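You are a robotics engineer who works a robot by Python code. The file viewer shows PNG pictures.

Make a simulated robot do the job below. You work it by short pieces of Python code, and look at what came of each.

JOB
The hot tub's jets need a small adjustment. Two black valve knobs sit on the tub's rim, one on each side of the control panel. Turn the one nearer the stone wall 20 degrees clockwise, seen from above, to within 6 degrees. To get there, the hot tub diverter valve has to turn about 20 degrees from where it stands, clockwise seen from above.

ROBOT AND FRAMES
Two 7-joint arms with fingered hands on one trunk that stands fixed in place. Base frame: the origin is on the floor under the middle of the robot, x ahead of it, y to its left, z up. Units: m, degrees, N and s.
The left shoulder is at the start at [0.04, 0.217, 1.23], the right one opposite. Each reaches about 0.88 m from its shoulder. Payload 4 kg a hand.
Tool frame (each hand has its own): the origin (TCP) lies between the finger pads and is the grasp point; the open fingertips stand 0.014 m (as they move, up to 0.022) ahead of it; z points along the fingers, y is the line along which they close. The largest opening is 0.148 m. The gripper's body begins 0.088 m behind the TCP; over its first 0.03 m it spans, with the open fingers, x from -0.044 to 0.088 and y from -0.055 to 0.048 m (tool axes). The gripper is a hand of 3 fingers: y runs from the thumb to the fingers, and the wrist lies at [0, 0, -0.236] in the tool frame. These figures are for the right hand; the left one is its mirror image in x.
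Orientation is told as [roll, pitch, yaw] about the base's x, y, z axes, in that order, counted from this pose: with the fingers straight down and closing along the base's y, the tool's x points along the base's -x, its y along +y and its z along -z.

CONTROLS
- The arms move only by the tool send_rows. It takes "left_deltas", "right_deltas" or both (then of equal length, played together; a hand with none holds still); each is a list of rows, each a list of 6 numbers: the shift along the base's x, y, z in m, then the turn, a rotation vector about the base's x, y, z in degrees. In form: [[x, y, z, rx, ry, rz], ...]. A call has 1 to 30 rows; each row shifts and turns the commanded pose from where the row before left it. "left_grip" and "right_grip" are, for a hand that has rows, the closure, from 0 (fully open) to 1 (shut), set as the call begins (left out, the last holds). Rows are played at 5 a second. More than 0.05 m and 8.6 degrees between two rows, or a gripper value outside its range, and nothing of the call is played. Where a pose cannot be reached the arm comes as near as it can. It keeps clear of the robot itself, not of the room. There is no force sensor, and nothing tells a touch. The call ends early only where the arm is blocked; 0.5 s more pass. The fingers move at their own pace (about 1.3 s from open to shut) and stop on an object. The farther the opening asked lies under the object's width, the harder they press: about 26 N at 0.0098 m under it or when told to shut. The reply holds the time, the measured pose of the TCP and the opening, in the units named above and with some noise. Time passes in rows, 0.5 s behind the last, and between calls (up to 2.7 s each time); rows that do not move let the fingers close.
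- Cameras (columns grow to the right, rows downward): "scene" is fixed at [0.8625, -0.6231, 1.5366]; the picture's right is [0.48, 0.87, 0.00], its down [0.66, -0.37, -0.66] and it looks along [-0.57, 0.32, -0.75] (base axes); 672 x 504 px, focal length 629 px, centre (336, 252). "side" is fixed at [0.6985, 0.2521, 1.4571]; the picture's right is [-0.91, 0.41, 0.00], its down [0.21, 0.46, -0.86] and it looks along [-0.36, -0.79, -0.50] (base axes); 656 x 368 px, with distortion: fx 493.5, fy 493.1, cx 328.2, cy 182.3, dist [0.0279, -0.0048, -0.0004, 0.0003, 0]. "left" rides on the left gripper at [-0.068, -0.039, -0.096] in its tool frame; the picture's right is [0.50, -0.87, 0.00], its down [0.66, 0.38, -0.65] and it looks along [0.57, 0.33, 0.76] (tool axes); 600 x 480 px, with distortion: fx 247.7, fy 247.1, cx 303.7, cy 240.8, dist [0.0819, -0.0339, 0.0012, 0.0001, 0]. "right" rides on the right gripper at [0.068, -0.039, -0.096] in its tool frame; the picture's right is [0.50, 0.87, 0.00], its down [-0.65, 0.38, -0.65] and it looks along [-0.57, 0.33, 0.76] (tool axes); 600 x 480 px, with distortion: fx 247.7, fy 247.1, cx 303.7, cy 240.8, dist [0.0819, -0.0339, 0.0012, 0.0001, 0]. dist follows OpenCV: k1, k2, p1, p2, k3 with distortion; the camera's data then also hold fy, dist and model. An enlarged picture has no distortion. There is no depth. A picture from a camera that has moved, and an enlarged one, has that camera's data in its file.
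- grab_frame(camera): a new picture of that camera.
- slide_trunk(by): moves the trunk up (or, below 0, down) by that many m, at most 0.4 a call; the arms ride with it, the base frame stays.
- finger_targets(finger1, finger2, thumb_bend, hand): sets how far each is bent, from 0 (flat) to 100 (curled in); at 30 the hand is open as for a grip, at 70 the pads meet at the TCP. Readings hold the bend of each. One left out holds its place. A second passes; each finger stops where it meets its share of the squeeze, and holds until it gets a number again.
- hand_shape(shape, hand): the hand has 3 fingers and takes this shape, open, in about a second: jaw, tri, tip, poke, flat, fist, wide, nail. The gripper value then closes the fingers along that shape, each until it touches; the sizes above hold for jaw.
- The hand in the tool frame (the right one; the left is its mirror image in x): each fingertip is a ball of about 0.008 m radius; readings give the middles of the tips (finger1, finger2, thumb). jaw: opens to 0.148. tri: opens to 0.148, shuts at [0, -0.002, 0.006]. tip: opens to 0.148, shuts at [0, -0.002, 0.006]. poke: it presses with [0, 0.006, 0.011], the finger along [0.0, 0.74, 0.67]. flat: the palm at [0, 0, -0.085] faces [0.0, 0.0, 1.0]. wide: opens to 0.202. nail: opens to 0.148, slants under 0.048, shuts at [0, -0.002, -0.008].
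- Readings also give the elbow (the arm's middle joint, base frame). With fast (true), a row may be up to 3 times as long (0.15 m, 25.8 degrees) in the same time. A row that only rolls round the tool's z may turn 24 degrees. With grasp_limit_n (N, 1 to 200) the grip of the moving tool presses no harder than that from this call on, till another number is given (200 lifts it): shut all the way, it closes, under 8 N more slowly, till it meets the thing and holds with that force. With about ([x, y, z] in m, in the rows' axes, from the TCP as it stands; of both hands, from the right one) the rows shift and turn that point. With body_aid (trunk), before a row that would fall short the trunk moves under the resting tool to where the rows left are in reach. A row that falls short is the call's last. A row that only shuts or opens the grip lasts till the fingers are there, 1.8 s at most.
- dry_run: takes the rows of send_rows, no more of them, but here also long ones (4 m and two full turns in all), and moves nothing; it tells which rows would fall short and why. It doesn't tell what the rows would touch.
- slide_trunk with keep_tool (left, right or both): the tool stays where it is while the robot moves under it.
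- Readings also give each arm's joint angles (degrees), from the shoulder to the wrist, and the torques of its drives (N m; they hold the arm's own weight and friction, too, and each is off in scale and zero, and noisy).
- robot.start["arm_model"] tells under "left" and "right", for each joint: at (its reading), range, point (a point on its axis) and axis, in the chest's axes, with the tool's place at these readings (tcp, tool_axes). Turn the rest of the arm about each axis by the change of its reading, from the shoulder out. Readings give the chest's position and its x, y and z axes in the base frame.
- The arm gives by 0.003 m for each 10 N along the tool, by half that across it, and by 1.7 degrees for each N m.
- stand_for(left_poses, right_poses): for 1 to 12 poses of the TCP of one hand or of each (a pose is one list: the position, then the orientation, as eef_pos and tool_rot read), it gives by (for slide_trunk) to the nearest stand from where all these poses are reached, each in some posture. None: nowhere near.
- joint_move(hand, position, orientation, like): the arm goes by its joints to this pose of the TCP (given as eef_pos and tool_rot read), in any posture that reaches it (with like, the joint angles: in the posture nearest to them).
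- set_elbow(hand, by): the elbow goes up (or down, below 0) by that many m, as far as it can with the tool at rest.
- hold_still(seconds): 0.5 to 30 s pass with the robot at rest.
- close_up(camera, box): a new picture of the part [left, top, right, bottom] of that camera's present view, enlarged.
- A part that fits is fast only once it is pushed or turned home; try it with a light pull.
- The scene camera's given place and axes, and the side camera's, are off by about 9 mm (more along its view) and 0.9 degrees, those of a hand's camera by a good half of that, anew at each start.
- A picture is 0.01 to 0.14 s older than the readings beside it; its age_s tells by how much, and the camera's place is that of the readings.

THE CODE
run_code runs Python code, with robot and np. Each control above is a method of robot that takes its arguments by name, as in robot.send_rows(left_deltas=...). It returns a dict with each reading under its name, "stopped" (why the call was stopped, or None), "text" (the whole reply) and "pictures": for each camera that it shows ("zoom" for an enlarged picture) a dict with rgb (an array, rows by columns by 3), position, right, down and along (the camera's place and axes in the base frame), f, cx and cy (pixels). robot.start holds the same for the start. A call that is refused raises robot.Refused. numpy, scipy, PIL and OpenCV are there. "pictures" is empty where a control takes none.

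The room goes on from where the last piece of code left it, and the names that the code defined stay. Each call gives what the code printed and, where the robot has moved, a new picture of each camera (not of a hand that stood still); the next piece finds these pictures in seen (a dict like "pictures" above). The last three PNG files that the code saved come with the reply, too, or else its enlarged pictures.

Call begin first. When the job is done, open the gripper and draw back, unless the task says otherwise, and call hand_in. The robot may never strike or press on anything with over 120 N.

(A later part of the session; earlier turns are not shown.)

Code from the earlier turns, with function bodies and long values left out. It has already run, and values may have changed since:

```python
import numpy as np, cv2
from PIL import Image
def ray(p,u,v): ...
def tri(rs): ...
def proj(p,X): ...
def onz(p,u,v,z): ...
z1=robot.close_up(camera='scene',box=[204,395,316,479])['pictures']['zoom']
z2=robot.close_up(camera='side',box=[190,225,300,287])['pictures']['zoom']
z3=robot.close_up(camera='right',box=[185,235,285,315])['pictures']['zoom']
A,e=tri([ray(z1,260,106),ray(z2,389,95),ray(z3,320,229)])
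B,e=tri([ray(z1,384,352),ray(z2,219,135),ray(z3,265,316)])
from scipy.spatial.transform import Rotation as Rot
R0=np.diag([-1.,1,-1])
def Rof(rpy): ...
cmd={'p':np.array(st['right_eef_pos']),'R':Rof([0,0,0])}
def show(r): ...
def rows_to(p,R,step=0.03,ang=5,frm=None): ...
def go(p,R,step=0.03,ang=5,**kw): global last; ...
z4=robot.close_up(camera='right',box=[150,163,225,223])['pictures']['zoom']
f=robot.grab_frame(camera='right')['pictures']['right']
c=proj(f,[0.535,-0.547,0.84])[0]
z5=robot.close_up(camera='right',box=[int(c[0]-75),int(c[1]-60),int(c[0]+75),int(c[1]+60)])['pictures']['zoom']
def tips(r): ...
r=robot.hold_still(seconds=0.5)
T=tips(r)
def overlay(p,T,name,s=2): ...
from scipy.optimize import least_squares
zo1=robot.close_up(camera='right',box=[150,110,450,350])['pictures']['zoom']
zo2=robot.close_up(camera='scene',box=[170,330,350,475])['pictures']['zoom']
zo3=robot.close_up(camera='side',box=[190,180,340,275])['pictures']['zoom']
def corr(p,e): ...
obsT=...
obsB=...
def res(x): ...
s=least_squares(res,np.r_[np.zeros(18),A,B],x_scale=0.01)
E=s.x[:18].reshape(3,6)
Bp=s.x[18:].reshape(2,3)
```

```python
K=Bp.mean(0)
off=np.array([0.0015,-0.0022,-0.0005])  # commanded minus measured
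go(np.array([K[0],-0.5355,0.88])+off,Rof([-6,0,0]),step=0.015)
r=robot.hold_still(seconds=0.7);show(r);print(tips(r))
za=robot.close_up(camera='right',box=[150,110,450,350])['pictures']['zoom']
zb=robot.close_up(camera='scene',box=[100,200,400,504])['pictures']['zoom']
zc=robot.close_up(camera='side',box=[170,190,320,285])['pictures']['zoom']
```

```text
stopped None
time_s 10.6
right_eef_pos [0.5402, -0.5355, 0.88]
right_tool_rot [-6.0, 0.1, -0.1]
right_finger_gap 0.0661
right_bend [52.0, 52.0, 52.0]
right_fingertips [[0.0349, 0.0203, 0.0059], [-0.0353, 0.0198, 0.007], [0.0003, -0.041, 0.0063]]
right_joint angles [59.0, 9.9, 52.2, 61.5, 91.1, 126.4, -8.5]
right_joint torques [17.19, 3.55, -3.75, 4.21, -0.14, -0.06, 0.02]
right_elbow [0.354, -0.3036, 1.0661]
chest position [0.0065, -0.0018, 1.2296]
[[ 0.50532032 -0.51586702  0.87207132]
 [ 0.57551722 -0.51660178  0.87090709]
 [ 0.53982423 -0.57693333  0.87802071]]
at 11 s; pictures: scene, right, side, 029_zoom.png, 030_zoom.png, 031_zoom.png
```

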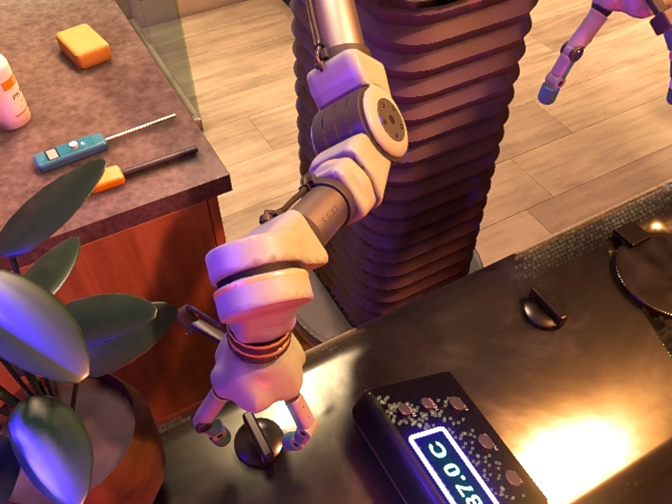

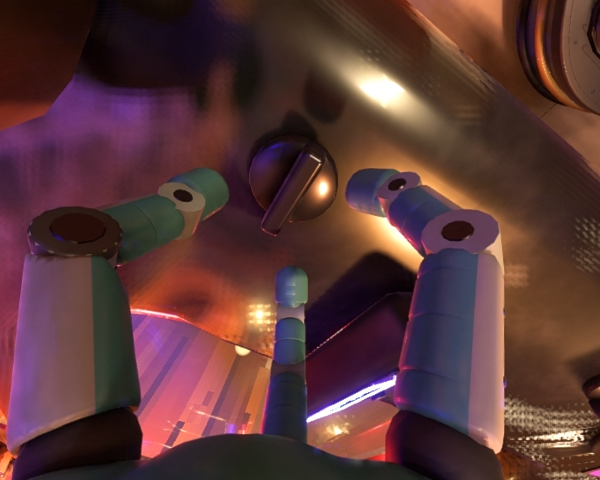

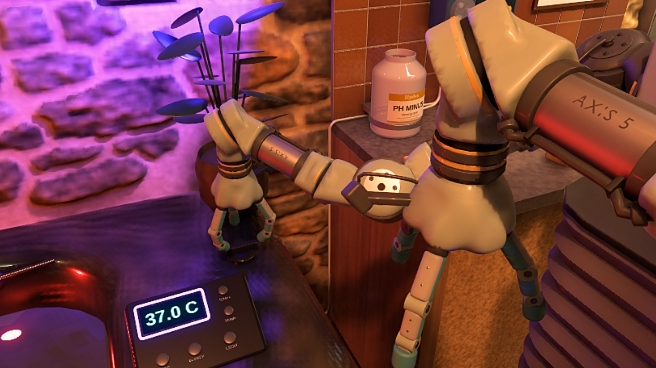

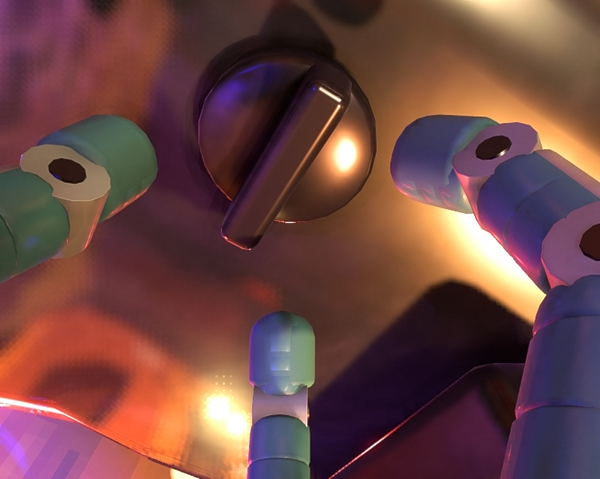

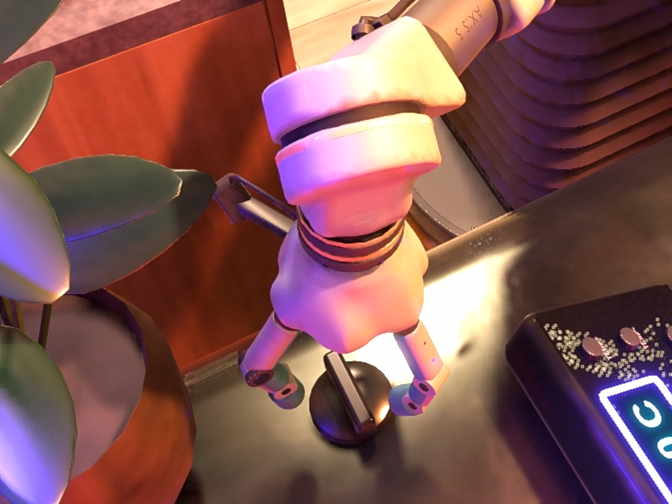

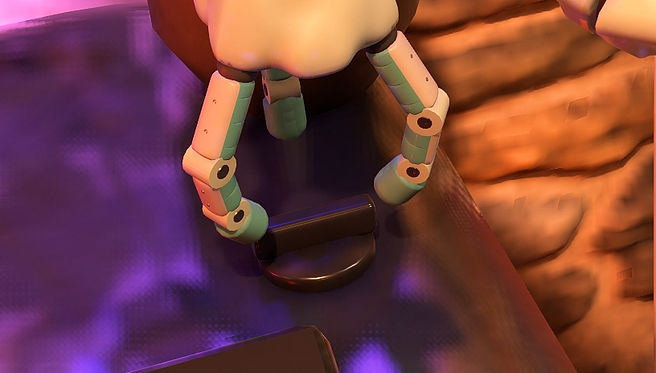

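```python
obsB+=[(0,za,0,(329,94)),(0,za,1,(239,238))]
s=least_squares(res,s.x,x_scale=0.01)
E=s.x[:18].reshape(3,6);Bp=s.x[18:].reshape(2,3);K=Bp.mean(0)
print(Bp,K,np.round(s.fun[32:44],1))
off=np.array([0.0,-0.0022,-0.0005])
go(np.array([K[0],K[1]+0.0036,K[2]-0.001])+off,Rof([-6,0,0]),step=0.008,right_grip=0.62)
r=robot.hold_still(seconds=0.7);show(r);print(tips(r))
za=robot.close_up(camera='right',box=[170,130,420,330])['pictures']['zoom']
zb=robot.close_up(camera='scene',box=[204,395,316,479])['pictures']['zoom']
zc=robot.close_up(camera='side',box=[190,215,300,277])['pictures']['zoom']
```

```text
[[ 0.50977011 -0.53988919  0.84880427]
 [ 0.56693897 -0.53999358  0.84828649]] [ 0.53835454 -0.53994138  0.84854538] [-0.2  0.4  0.8  0.6  0.6  1.   0.3  1.3  2.3  0.2 -0.6  0.1]
stopped None
time_s 12.7
right_eef_pos [0.5388, -0.5374, 0.8495]
right_tool_rot [-6.0, 0.1, -0.1]
right_finger_gap 0.0559
right_bend [55.0, 55.0, 55.0]
right_fingertips [[0.0314, 0.0178, 0.0061], [-0.0312, 0.0184, 0.006], [-0.0003, -0.0362, 0.0057]]
right_joint angles [56.8, 10.4, 53.1, 58.4, 96.7, 120.2, -3.1]
right_joint torques [17.38, 3.75, -3.4, 4.16, -0.13, -0.05, 0.04]
right_elbow [0.3457, -0.3059, 1.05]
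chest position [0.0065, -0.0019, 1.2296]
[[ 0.50741604 -0.52028033  0.84162763]
 [ 0.57001698 -0.51978242  0.8415551 ]
 [ 0.53903283 -0.57399797  0.84761463]]
at 13 s; pictures: scene, right, side, 035_zoom.png, 036_zoom.png, 037_zoom.png
```

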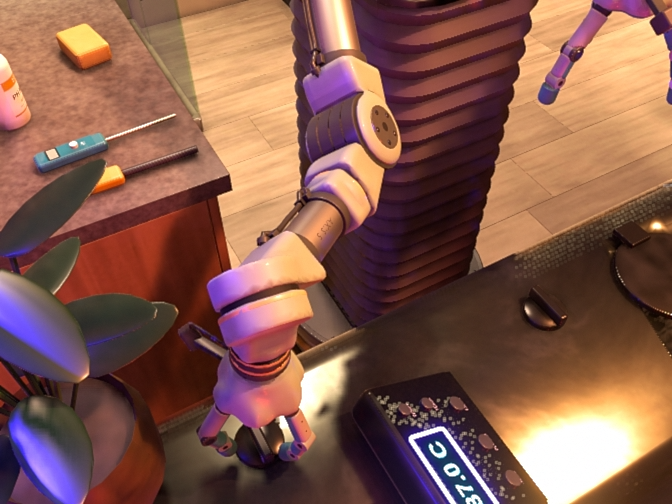

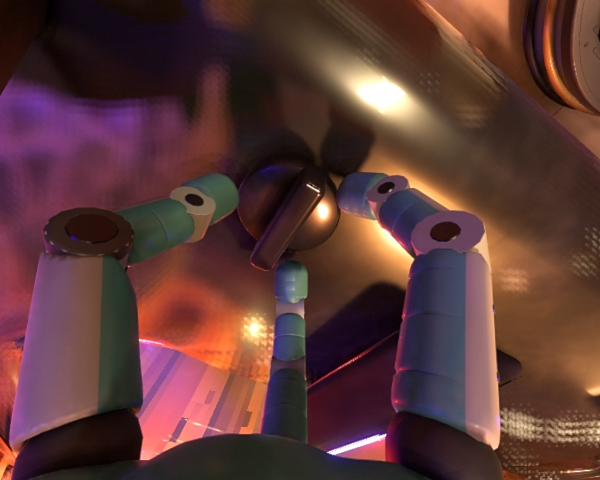

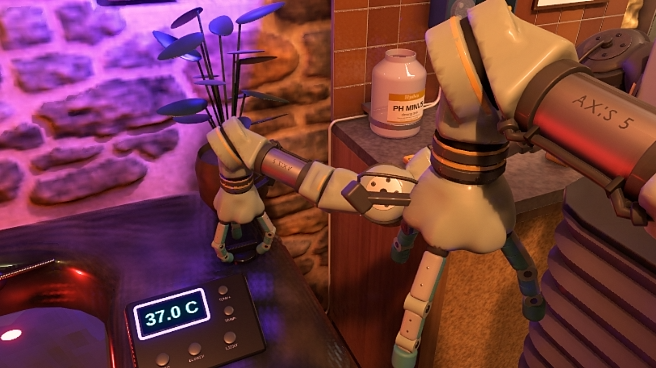

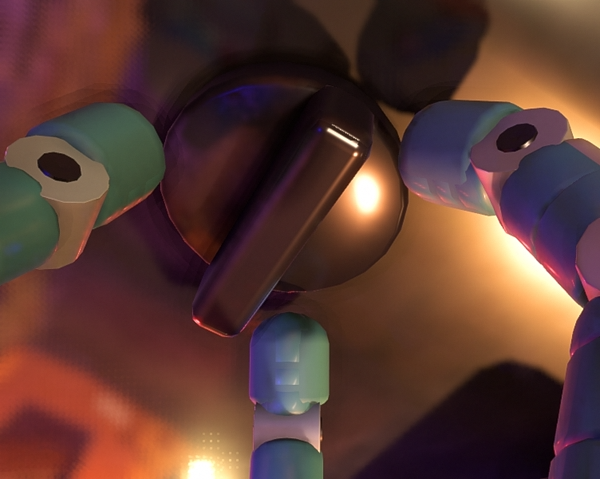

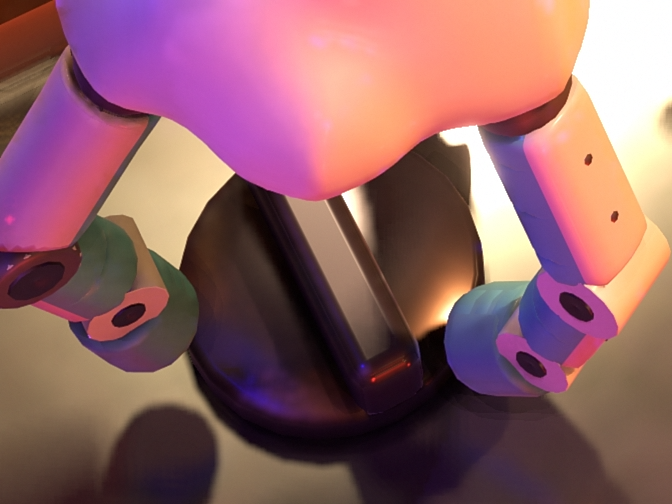

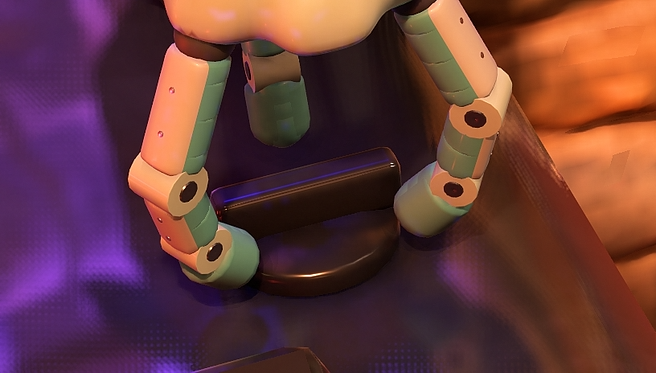

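```python
go(cmd['p']+[0,0.001,-0.0015],cmd['R'])
r=robot.send_rows(right_deltas=[[0]*6]*5,right_grip=1.0,grasp_limit_n=20)
r=robot.hold_still(seconds=0.7);show(r);print(tips(r))
za=robot.close_up(camera='right',box=[170,130,420,330])['pictures']['zoom']
zb=robot.close_up(camera='scene',box=[204,395,316,479])['pictures']['zoom']
zc=robot.close_up(camera='side',box=[190,215,300,277])['pictures']['zoom']
```

```text
stopped None
time_s 16.9
right_eef_pos [0.5369, -0.5362, 0.8467]
right_tool_rot [-6.0, 0.3, -0.1]
right_finger_gap 0.0198
right_bend [72.0, 69.0, 65.0]
right_fingertips [[0.001, 0.0088, 0.0035], [-0.0115, 0.0094, 0.001], [0.0004, -0.0149, 0.0045]]
right_joint angles [56.7, 10.5, 53.1, 58.1, 96.5, 120.3, -2.9]
right_joint torques [17.23, 3.37, -3.17, 3.75, 0.76, -0.39, 0.01]
right_elbow [0.3474, -0.3064, 1.0497]
chest position [0.0048, -0.0019, 1.2291]
[[ 0.53589161 -0.52781228  0.84230462]
 [ 0.54840561 -0.52697609  0.84466272]
 [ 0.53645804 -0.55148801  0.84378426]]
at 17 s; pictures: scene, right, side, 042_zoom.png, 043_zoom.png, 044_zoom.png
```

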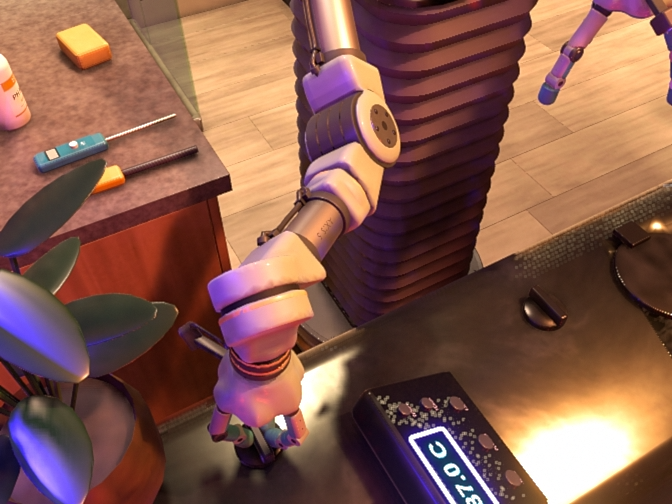

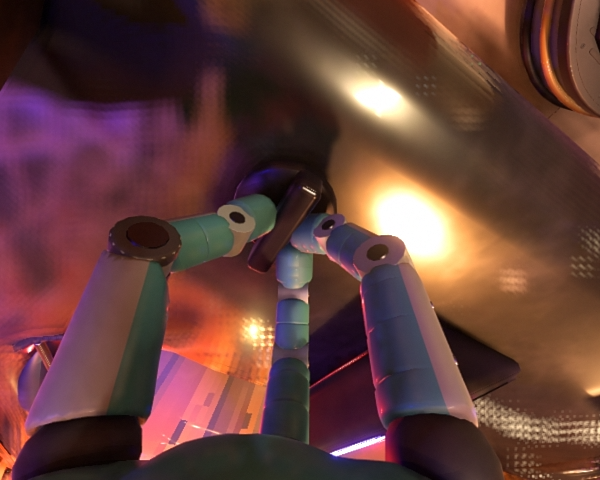

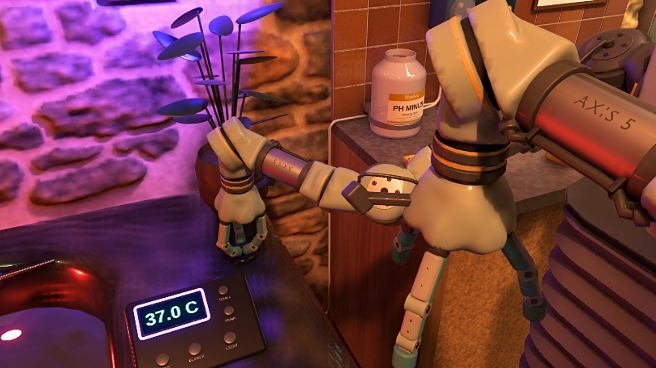

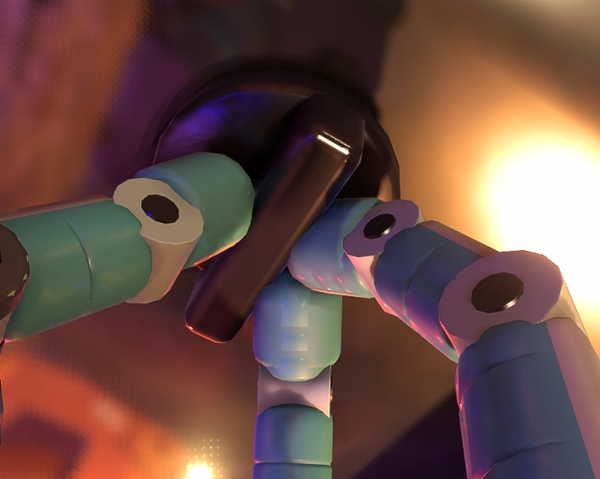

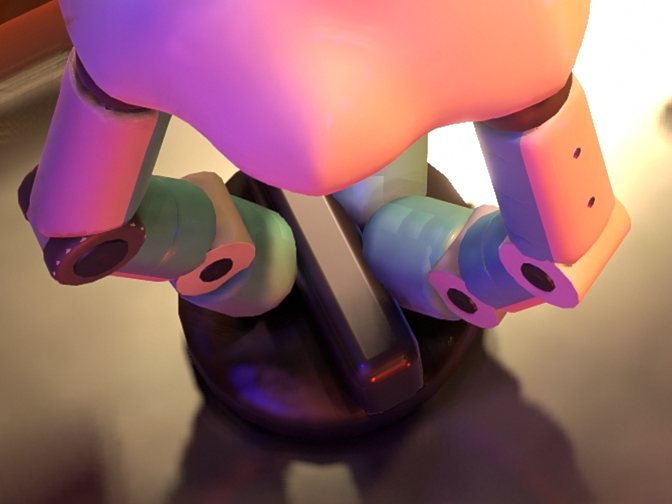

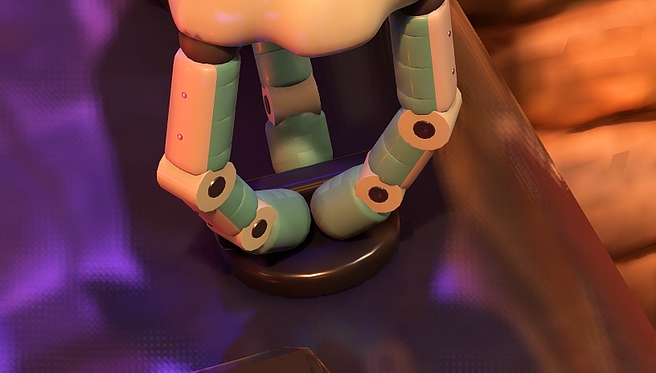

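```python
AX=np.array([0.5384,-0.5397,0.845])
def turn(deg,step=2):
    n=int(np.ceil(abs(deg)/step));rows=[];p=cmd['p'].copy();c=AX+off
    Rs=Rot.from_rotvec([0,0,deg/n],degrees=True)
    for i in range(n):
        q=c+Rs.apply(p-c);rows.append(list(map(float,q-p))+[0,0,deg/n]);p=q
    r=robot.send_rows(right_deltas=rows)
    cmd['p']=p;cmd['R']=Rot.from_rotvec([0,0,deg],degrees=True)*cmd['R']
    if r['stopped']:print('STOPPED',r['text'])
    return r
def look():
    global za,zb,zc
    za=robot.close_up(camera='right',box=[170,130,420,330])['pictures']['zoom']
    zb=robot.close_up(camera='scene',box=[204,395,316,479])['pictures']['zoom']
    zc=robot.close_up(camera='side',box=[190,215,300,277])['pictures']['zoom']
turn(-10)
r=robot.hold_still(seconds=0.5);show(r);print(tips(r));look()
```

```text
stopped None
time_s 19.1
right_eef_pos [0.5363, -0.5368, 0.8475]
right_tool_rot [-6.1, 0.1, -10.0]
right_finger_gap 0.019
right_bend [72.0, 69.0, 65.0]
right_fingertips [[0.0006, 0.009, 0.0042], [-0.0107, 0.0088, 0.0014], [0.0004, -0.0149, 0.0045]]
right_joint angles [57.4, 10.6, 53.4, 56.6, 95.5, 120.0, 7.6]
right_joint torques [17.35, 3.41, -3.41, 4.04, 0.53, -0.28, 0.1]
right_elbow [0.3473, -0.3055, 1.0563]
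chest position [0.0047, -0.0016, 1.2292]
[[ 0.53717678 -0.5283207   0.84236846]
 [ 0.54832705 -0.5301866   0.84515413]
 [ 0.53324536 -0.55179114  0.84460952]]
at 19 s; pictures: scene, right, side, 048_zoom.png, 049_zoom.png, 050_zoom.png
```

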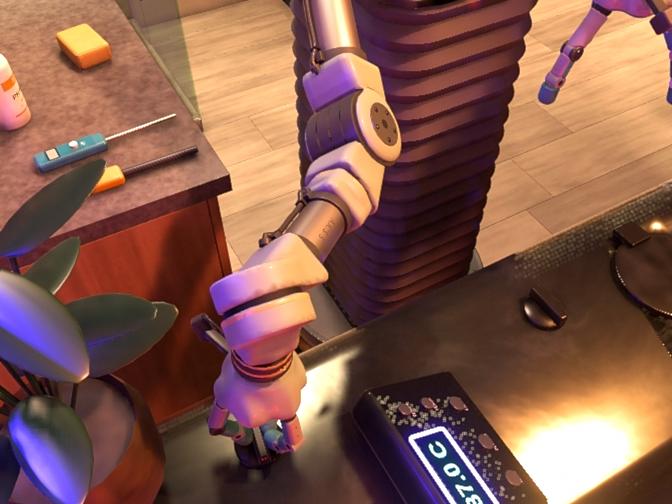

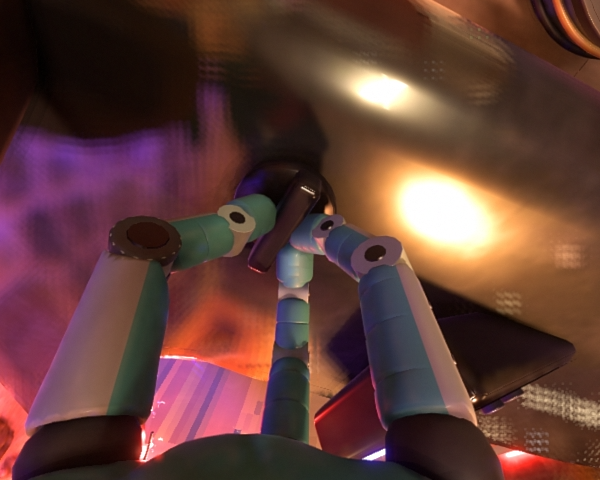

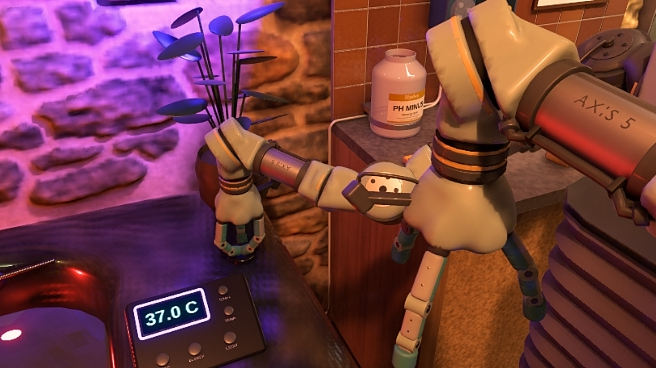

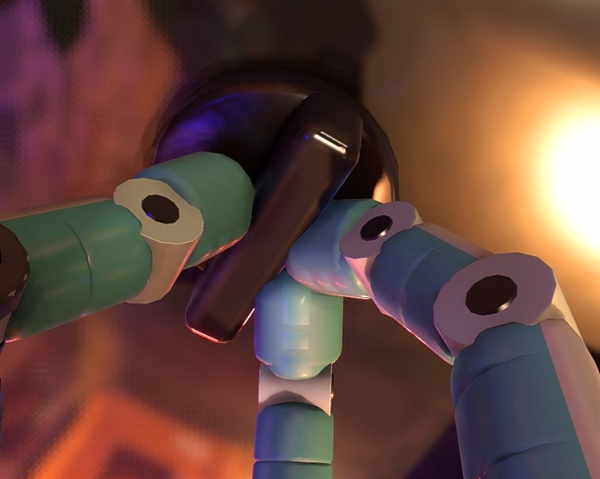

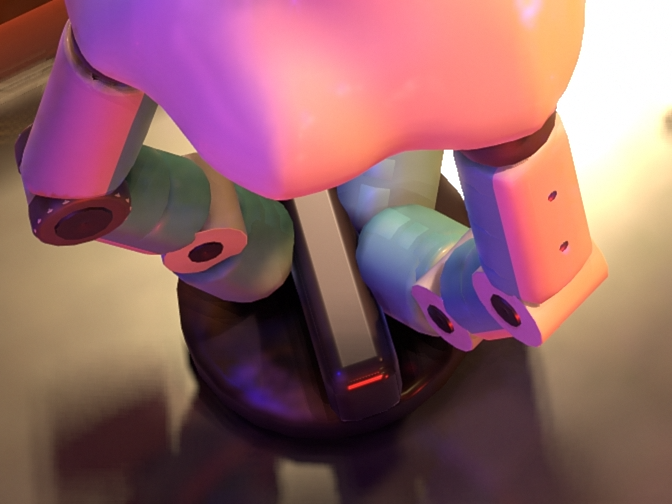

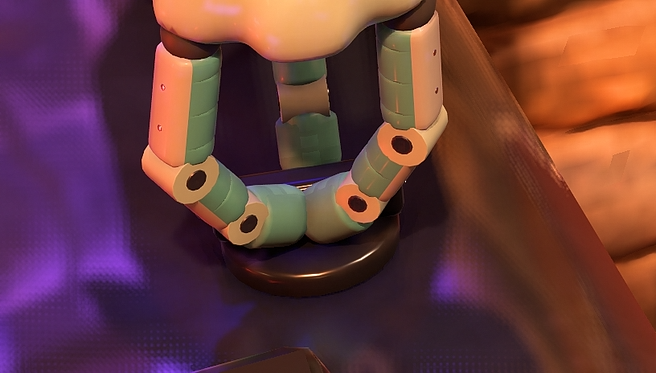

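```python
def ang(p,a,b,e=None,z=0.8485):
    q=corr(p,e) if e is not None else p
    a=onz(q,*a,z);b=onz(q,*b,z);return np.degrees(np.arctan2(*(b-a)[[1,0]]))
print('start',ang(z1,(260,106),(384,352),E[1]),'now',ang(zb,(295,200),(342,367),E[1]),ang(zb,(328,192),(376,357),E[1]))
turn(-10.5)
r=robot.hold_still(seconds=0.5);show(r);look()
```

```text
start -0.18895024056818185 now -10.009972600750197 -9.869567131804953
stopped None
time_s 21.4
right_eef_pos [0.5378, -0.5358, 0.8472]
right_tool_rot [-5.8, 0.1, -20.3]
right_finger_gap 0.019
right_bend [72.0, 69.0, 65.0]
right_fingertips [[-0.0004, 0.0077, 0.0033], [-0.0107, 0.0088, 0.0014], [-0.0005, -0.0157, 0.0036]]
right_joint angles [58.4, 11.3, 53.8, 54.1, 94.6, 119.9, 18.6]
right_joint torques [17.43, 3.33, -3.37, 3.2, 0.62, -0.15, 0.12]
right_elbow [0.3506, -0.3095, 1.0583]
chest position [0.0046, -0.0017, 1.2292]
at 21 s; pictures: scene, right, side, 054_zoom.png, 055_zoom.png, 056_zoom.png
```

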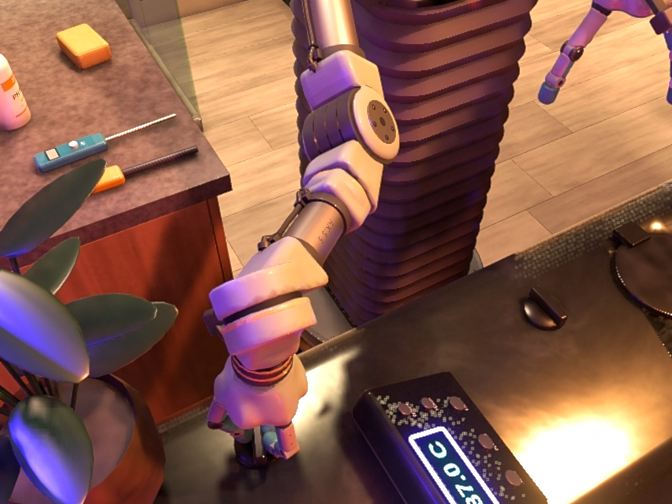

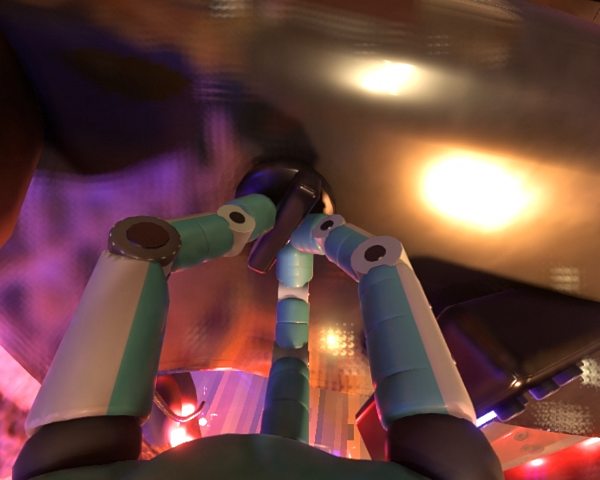

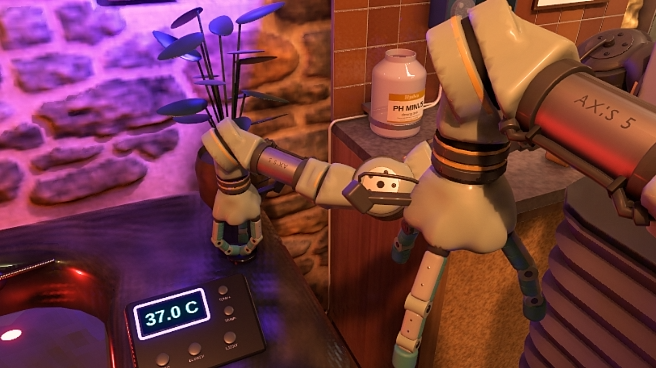

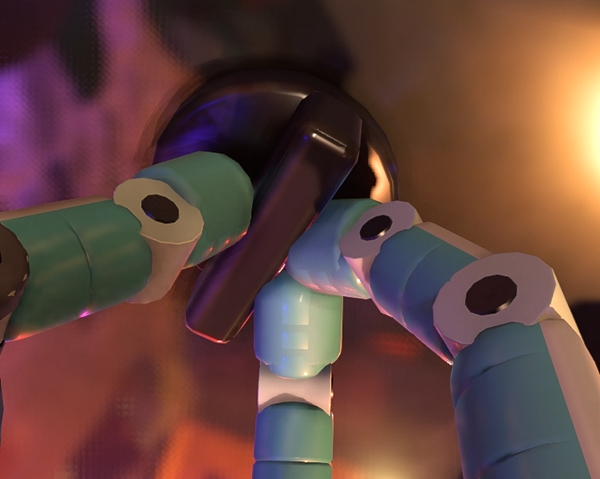

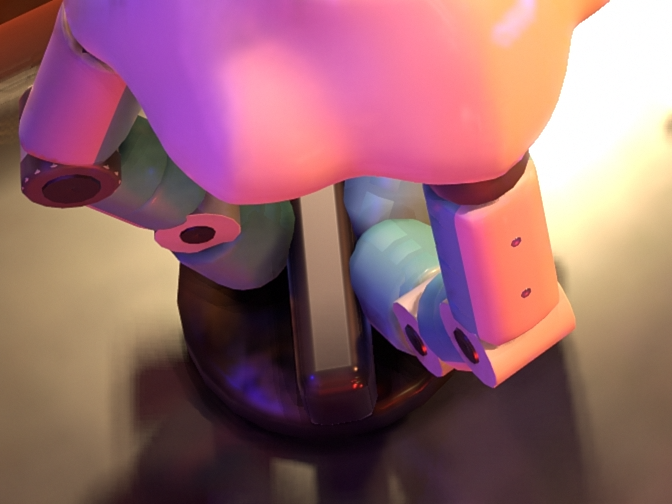

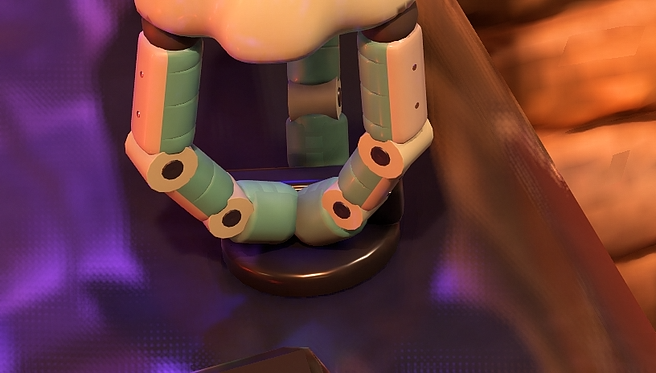

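```python
print('held',ang(zb,(299,200),(315,370),E[1]),ang(zb,(334,190),(351,366),E[1]))
r=robot.send_rows(right_deltas=[[0]*6]*5,right_grip=0.55)
r=robot.hold_still(seconds=0.5);show(r);look()
```

```text
held -19.45648967138979 -19.675288873577482
stopped None
time_s 24.1
right_eef_pos [0.5393, -0.5345, 0.8469]
right_tool_rot [-5.7, 0.1, -20.4]
right_finger_gap 0.0678
right_bend [52.0, 52.0, 52.0]
right_fingertips [[0.0362, 0.0219, 0.0051], [-0.0356, 0.0204, 0.0062], [-0.0004, -0.0416, 0.0063]]
right_joint angles [58.4, 11.2, 53.8, 54.2, 94.8, 119.8, 18.8]
right_joint torques [17.44, 4.29, -3.35, 4.09, -0.18, -0.05, 0.02]
right_elbow [0.3508, -0.3119, 1.0622]
chest position [0.007, -0.0017, 1.2305]
at 24 s; pictures: scene, right, side, 060_zoom.png, 061_zoom.png, 062_zoom.png
```

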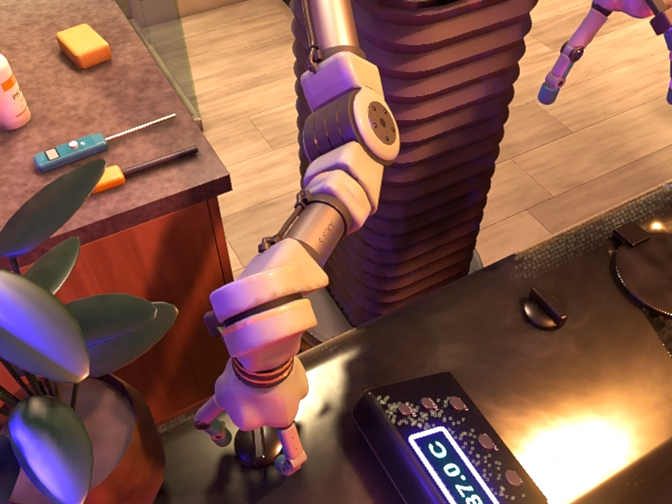

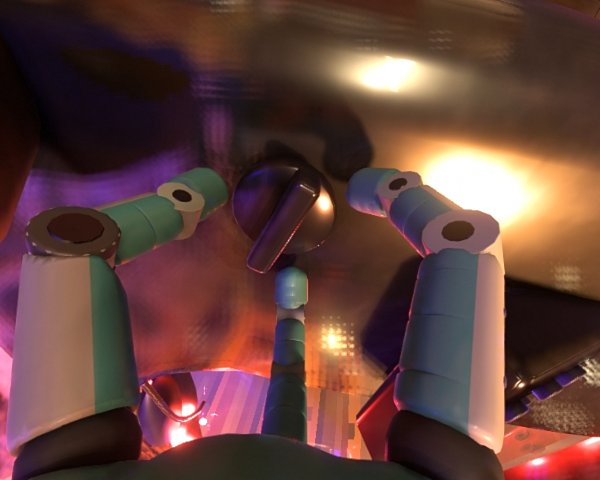

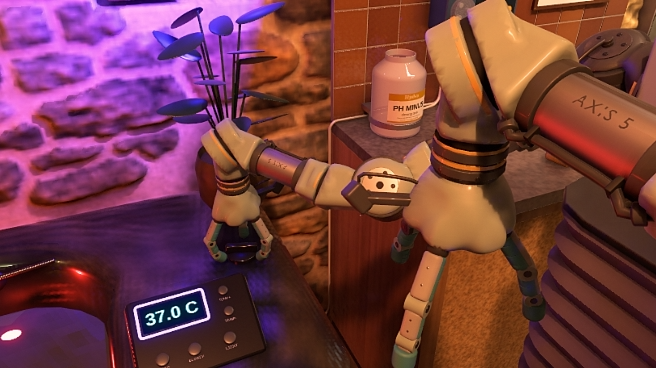

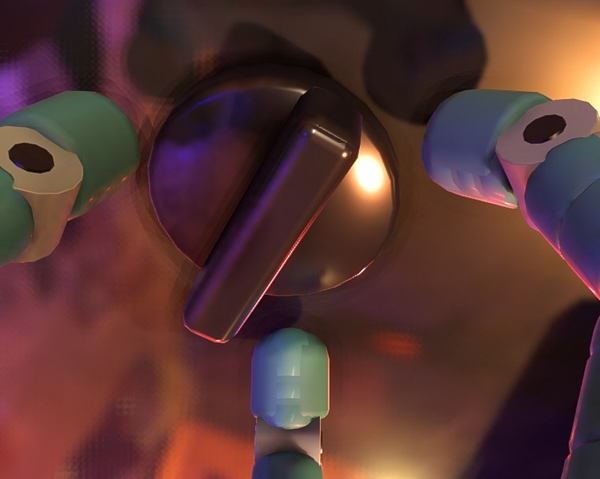

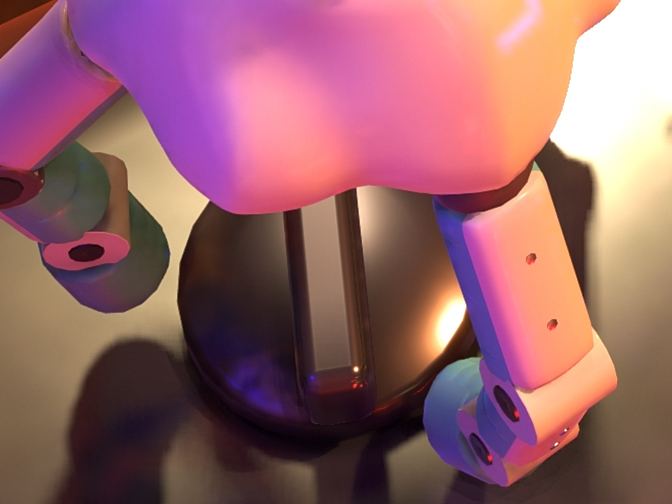

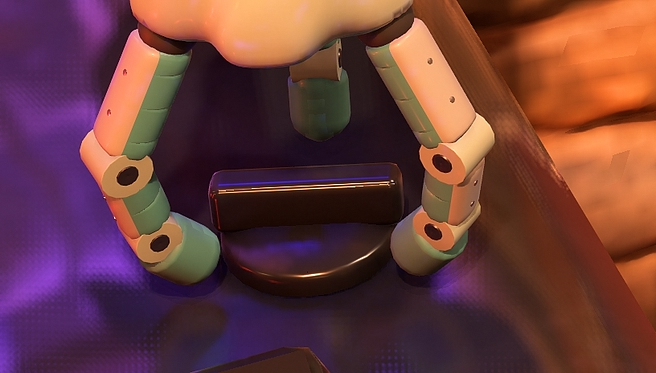

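```python
go(cmd['p']+[0,0,0.04],cmd['R'],step=0.01)
go([0.49,-0.46,0.97],Rof([-6,0,-10]),step=0.02)
go([0.40,-0.44,1.05],Rof([0,0,0]),step=0.025,right_grip=0.0)
r=robot.hold_still(seconds=3);show(r)
f=robot.grab_frame(camera='right')['pictures']['right'];c=proj(corr(f,E[0]),AX)[0]
za=robot.close_up(camera='right',box=[int(c[0]-50),int(c[1]-40),int(c[0]+50),int(c[1]+40)])['pictures']['zoom']
zb=robot.close_up(camera='scene',box=[204,395,316,479])['pictures']['zoom']
zc=robot.close_up(camera='side',box=[190,225,300,287])['pictures']['zoom']
```

```text
stopped None
time_s 32.4
right_eef_pos [0.398, -0.4378, 1.0526]
right_tool_rot [0.2, 0.1, -0.3]
right_finger_gap 0.1471
right_bend [30.0, 30.0, 30.0]
right_fingertips [[0.071, 0.0414, 0.0065], [-0.0705, 0.0418, 0.0056], [-0.0006, -0.0821, 0.0055]]
right_joint angles [88.1, -12.4, 75.6, 110.8, 39.3, 130.9, -55.9]
right_joint torques [16.02, -0.05, -6.32, -0.39, -0.02, 0.03, 0.03]
right_elbow [0.4027, -0.1645, 1.2217]
chest position [0.0065, -0.001, 1.2279]
at 32 s; pictures: scene, right, side, 069_zoom.png, 070_zoom.png, 071_zoom.png
```

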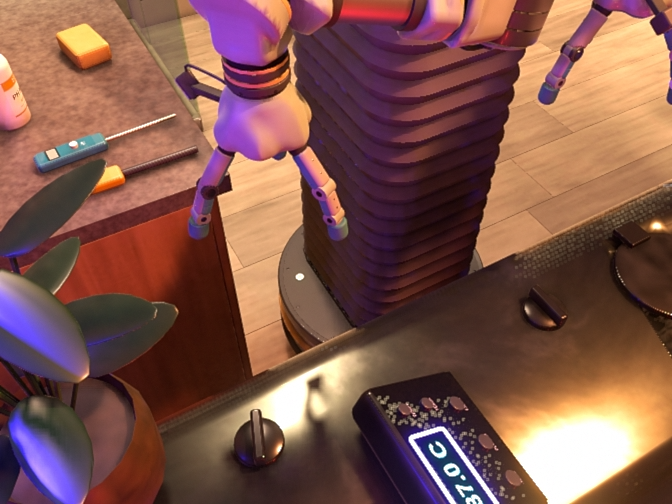

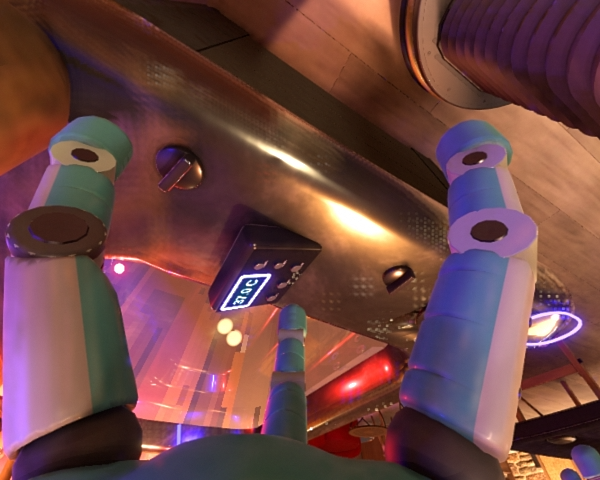

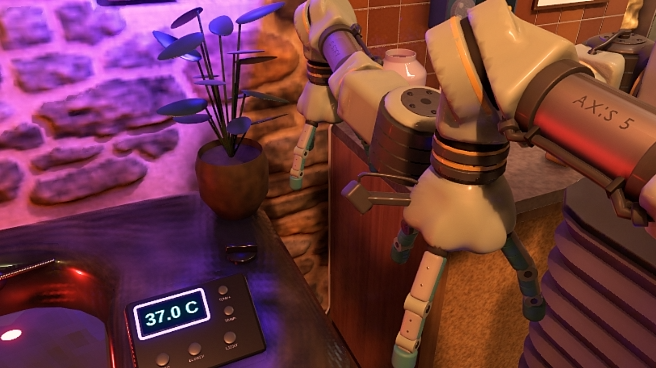

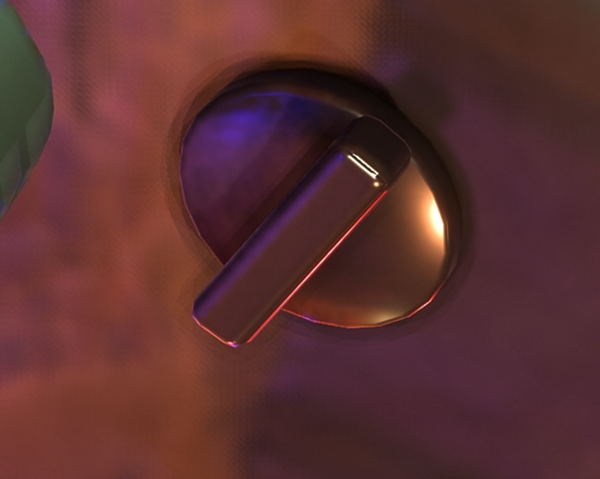

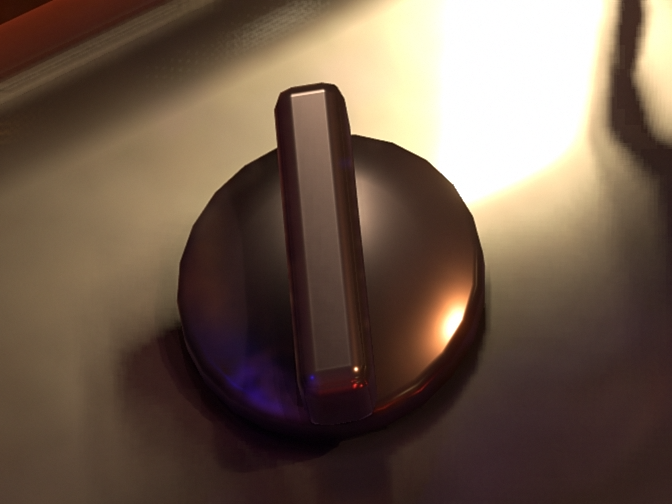

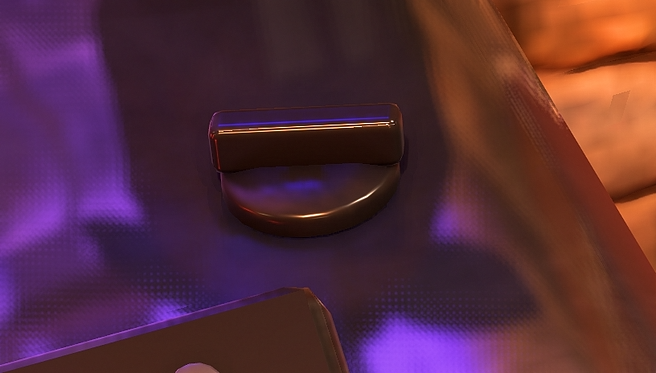

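```python
print('scene',ang(zb,(308,93),(333,368),E[1])-ang(z1,(260,106),(384,352),E[1]))
print('hand',ang(za,(361,168),(217,328),E[0])-ang(z4,(300,186),(238,395),E[0]))
print('side',ang(zc,(391,112),(218,121),E[2])-ang(z2,(389,95),(219,135),E[2]))
```

```text
scene -19.616425774010118
hand -20.18477525508538
side -17.20517233804627
at 32 s; pictures: none, as the robot has not moved
```

Request:
hand_in()

```text
Handed in.
```

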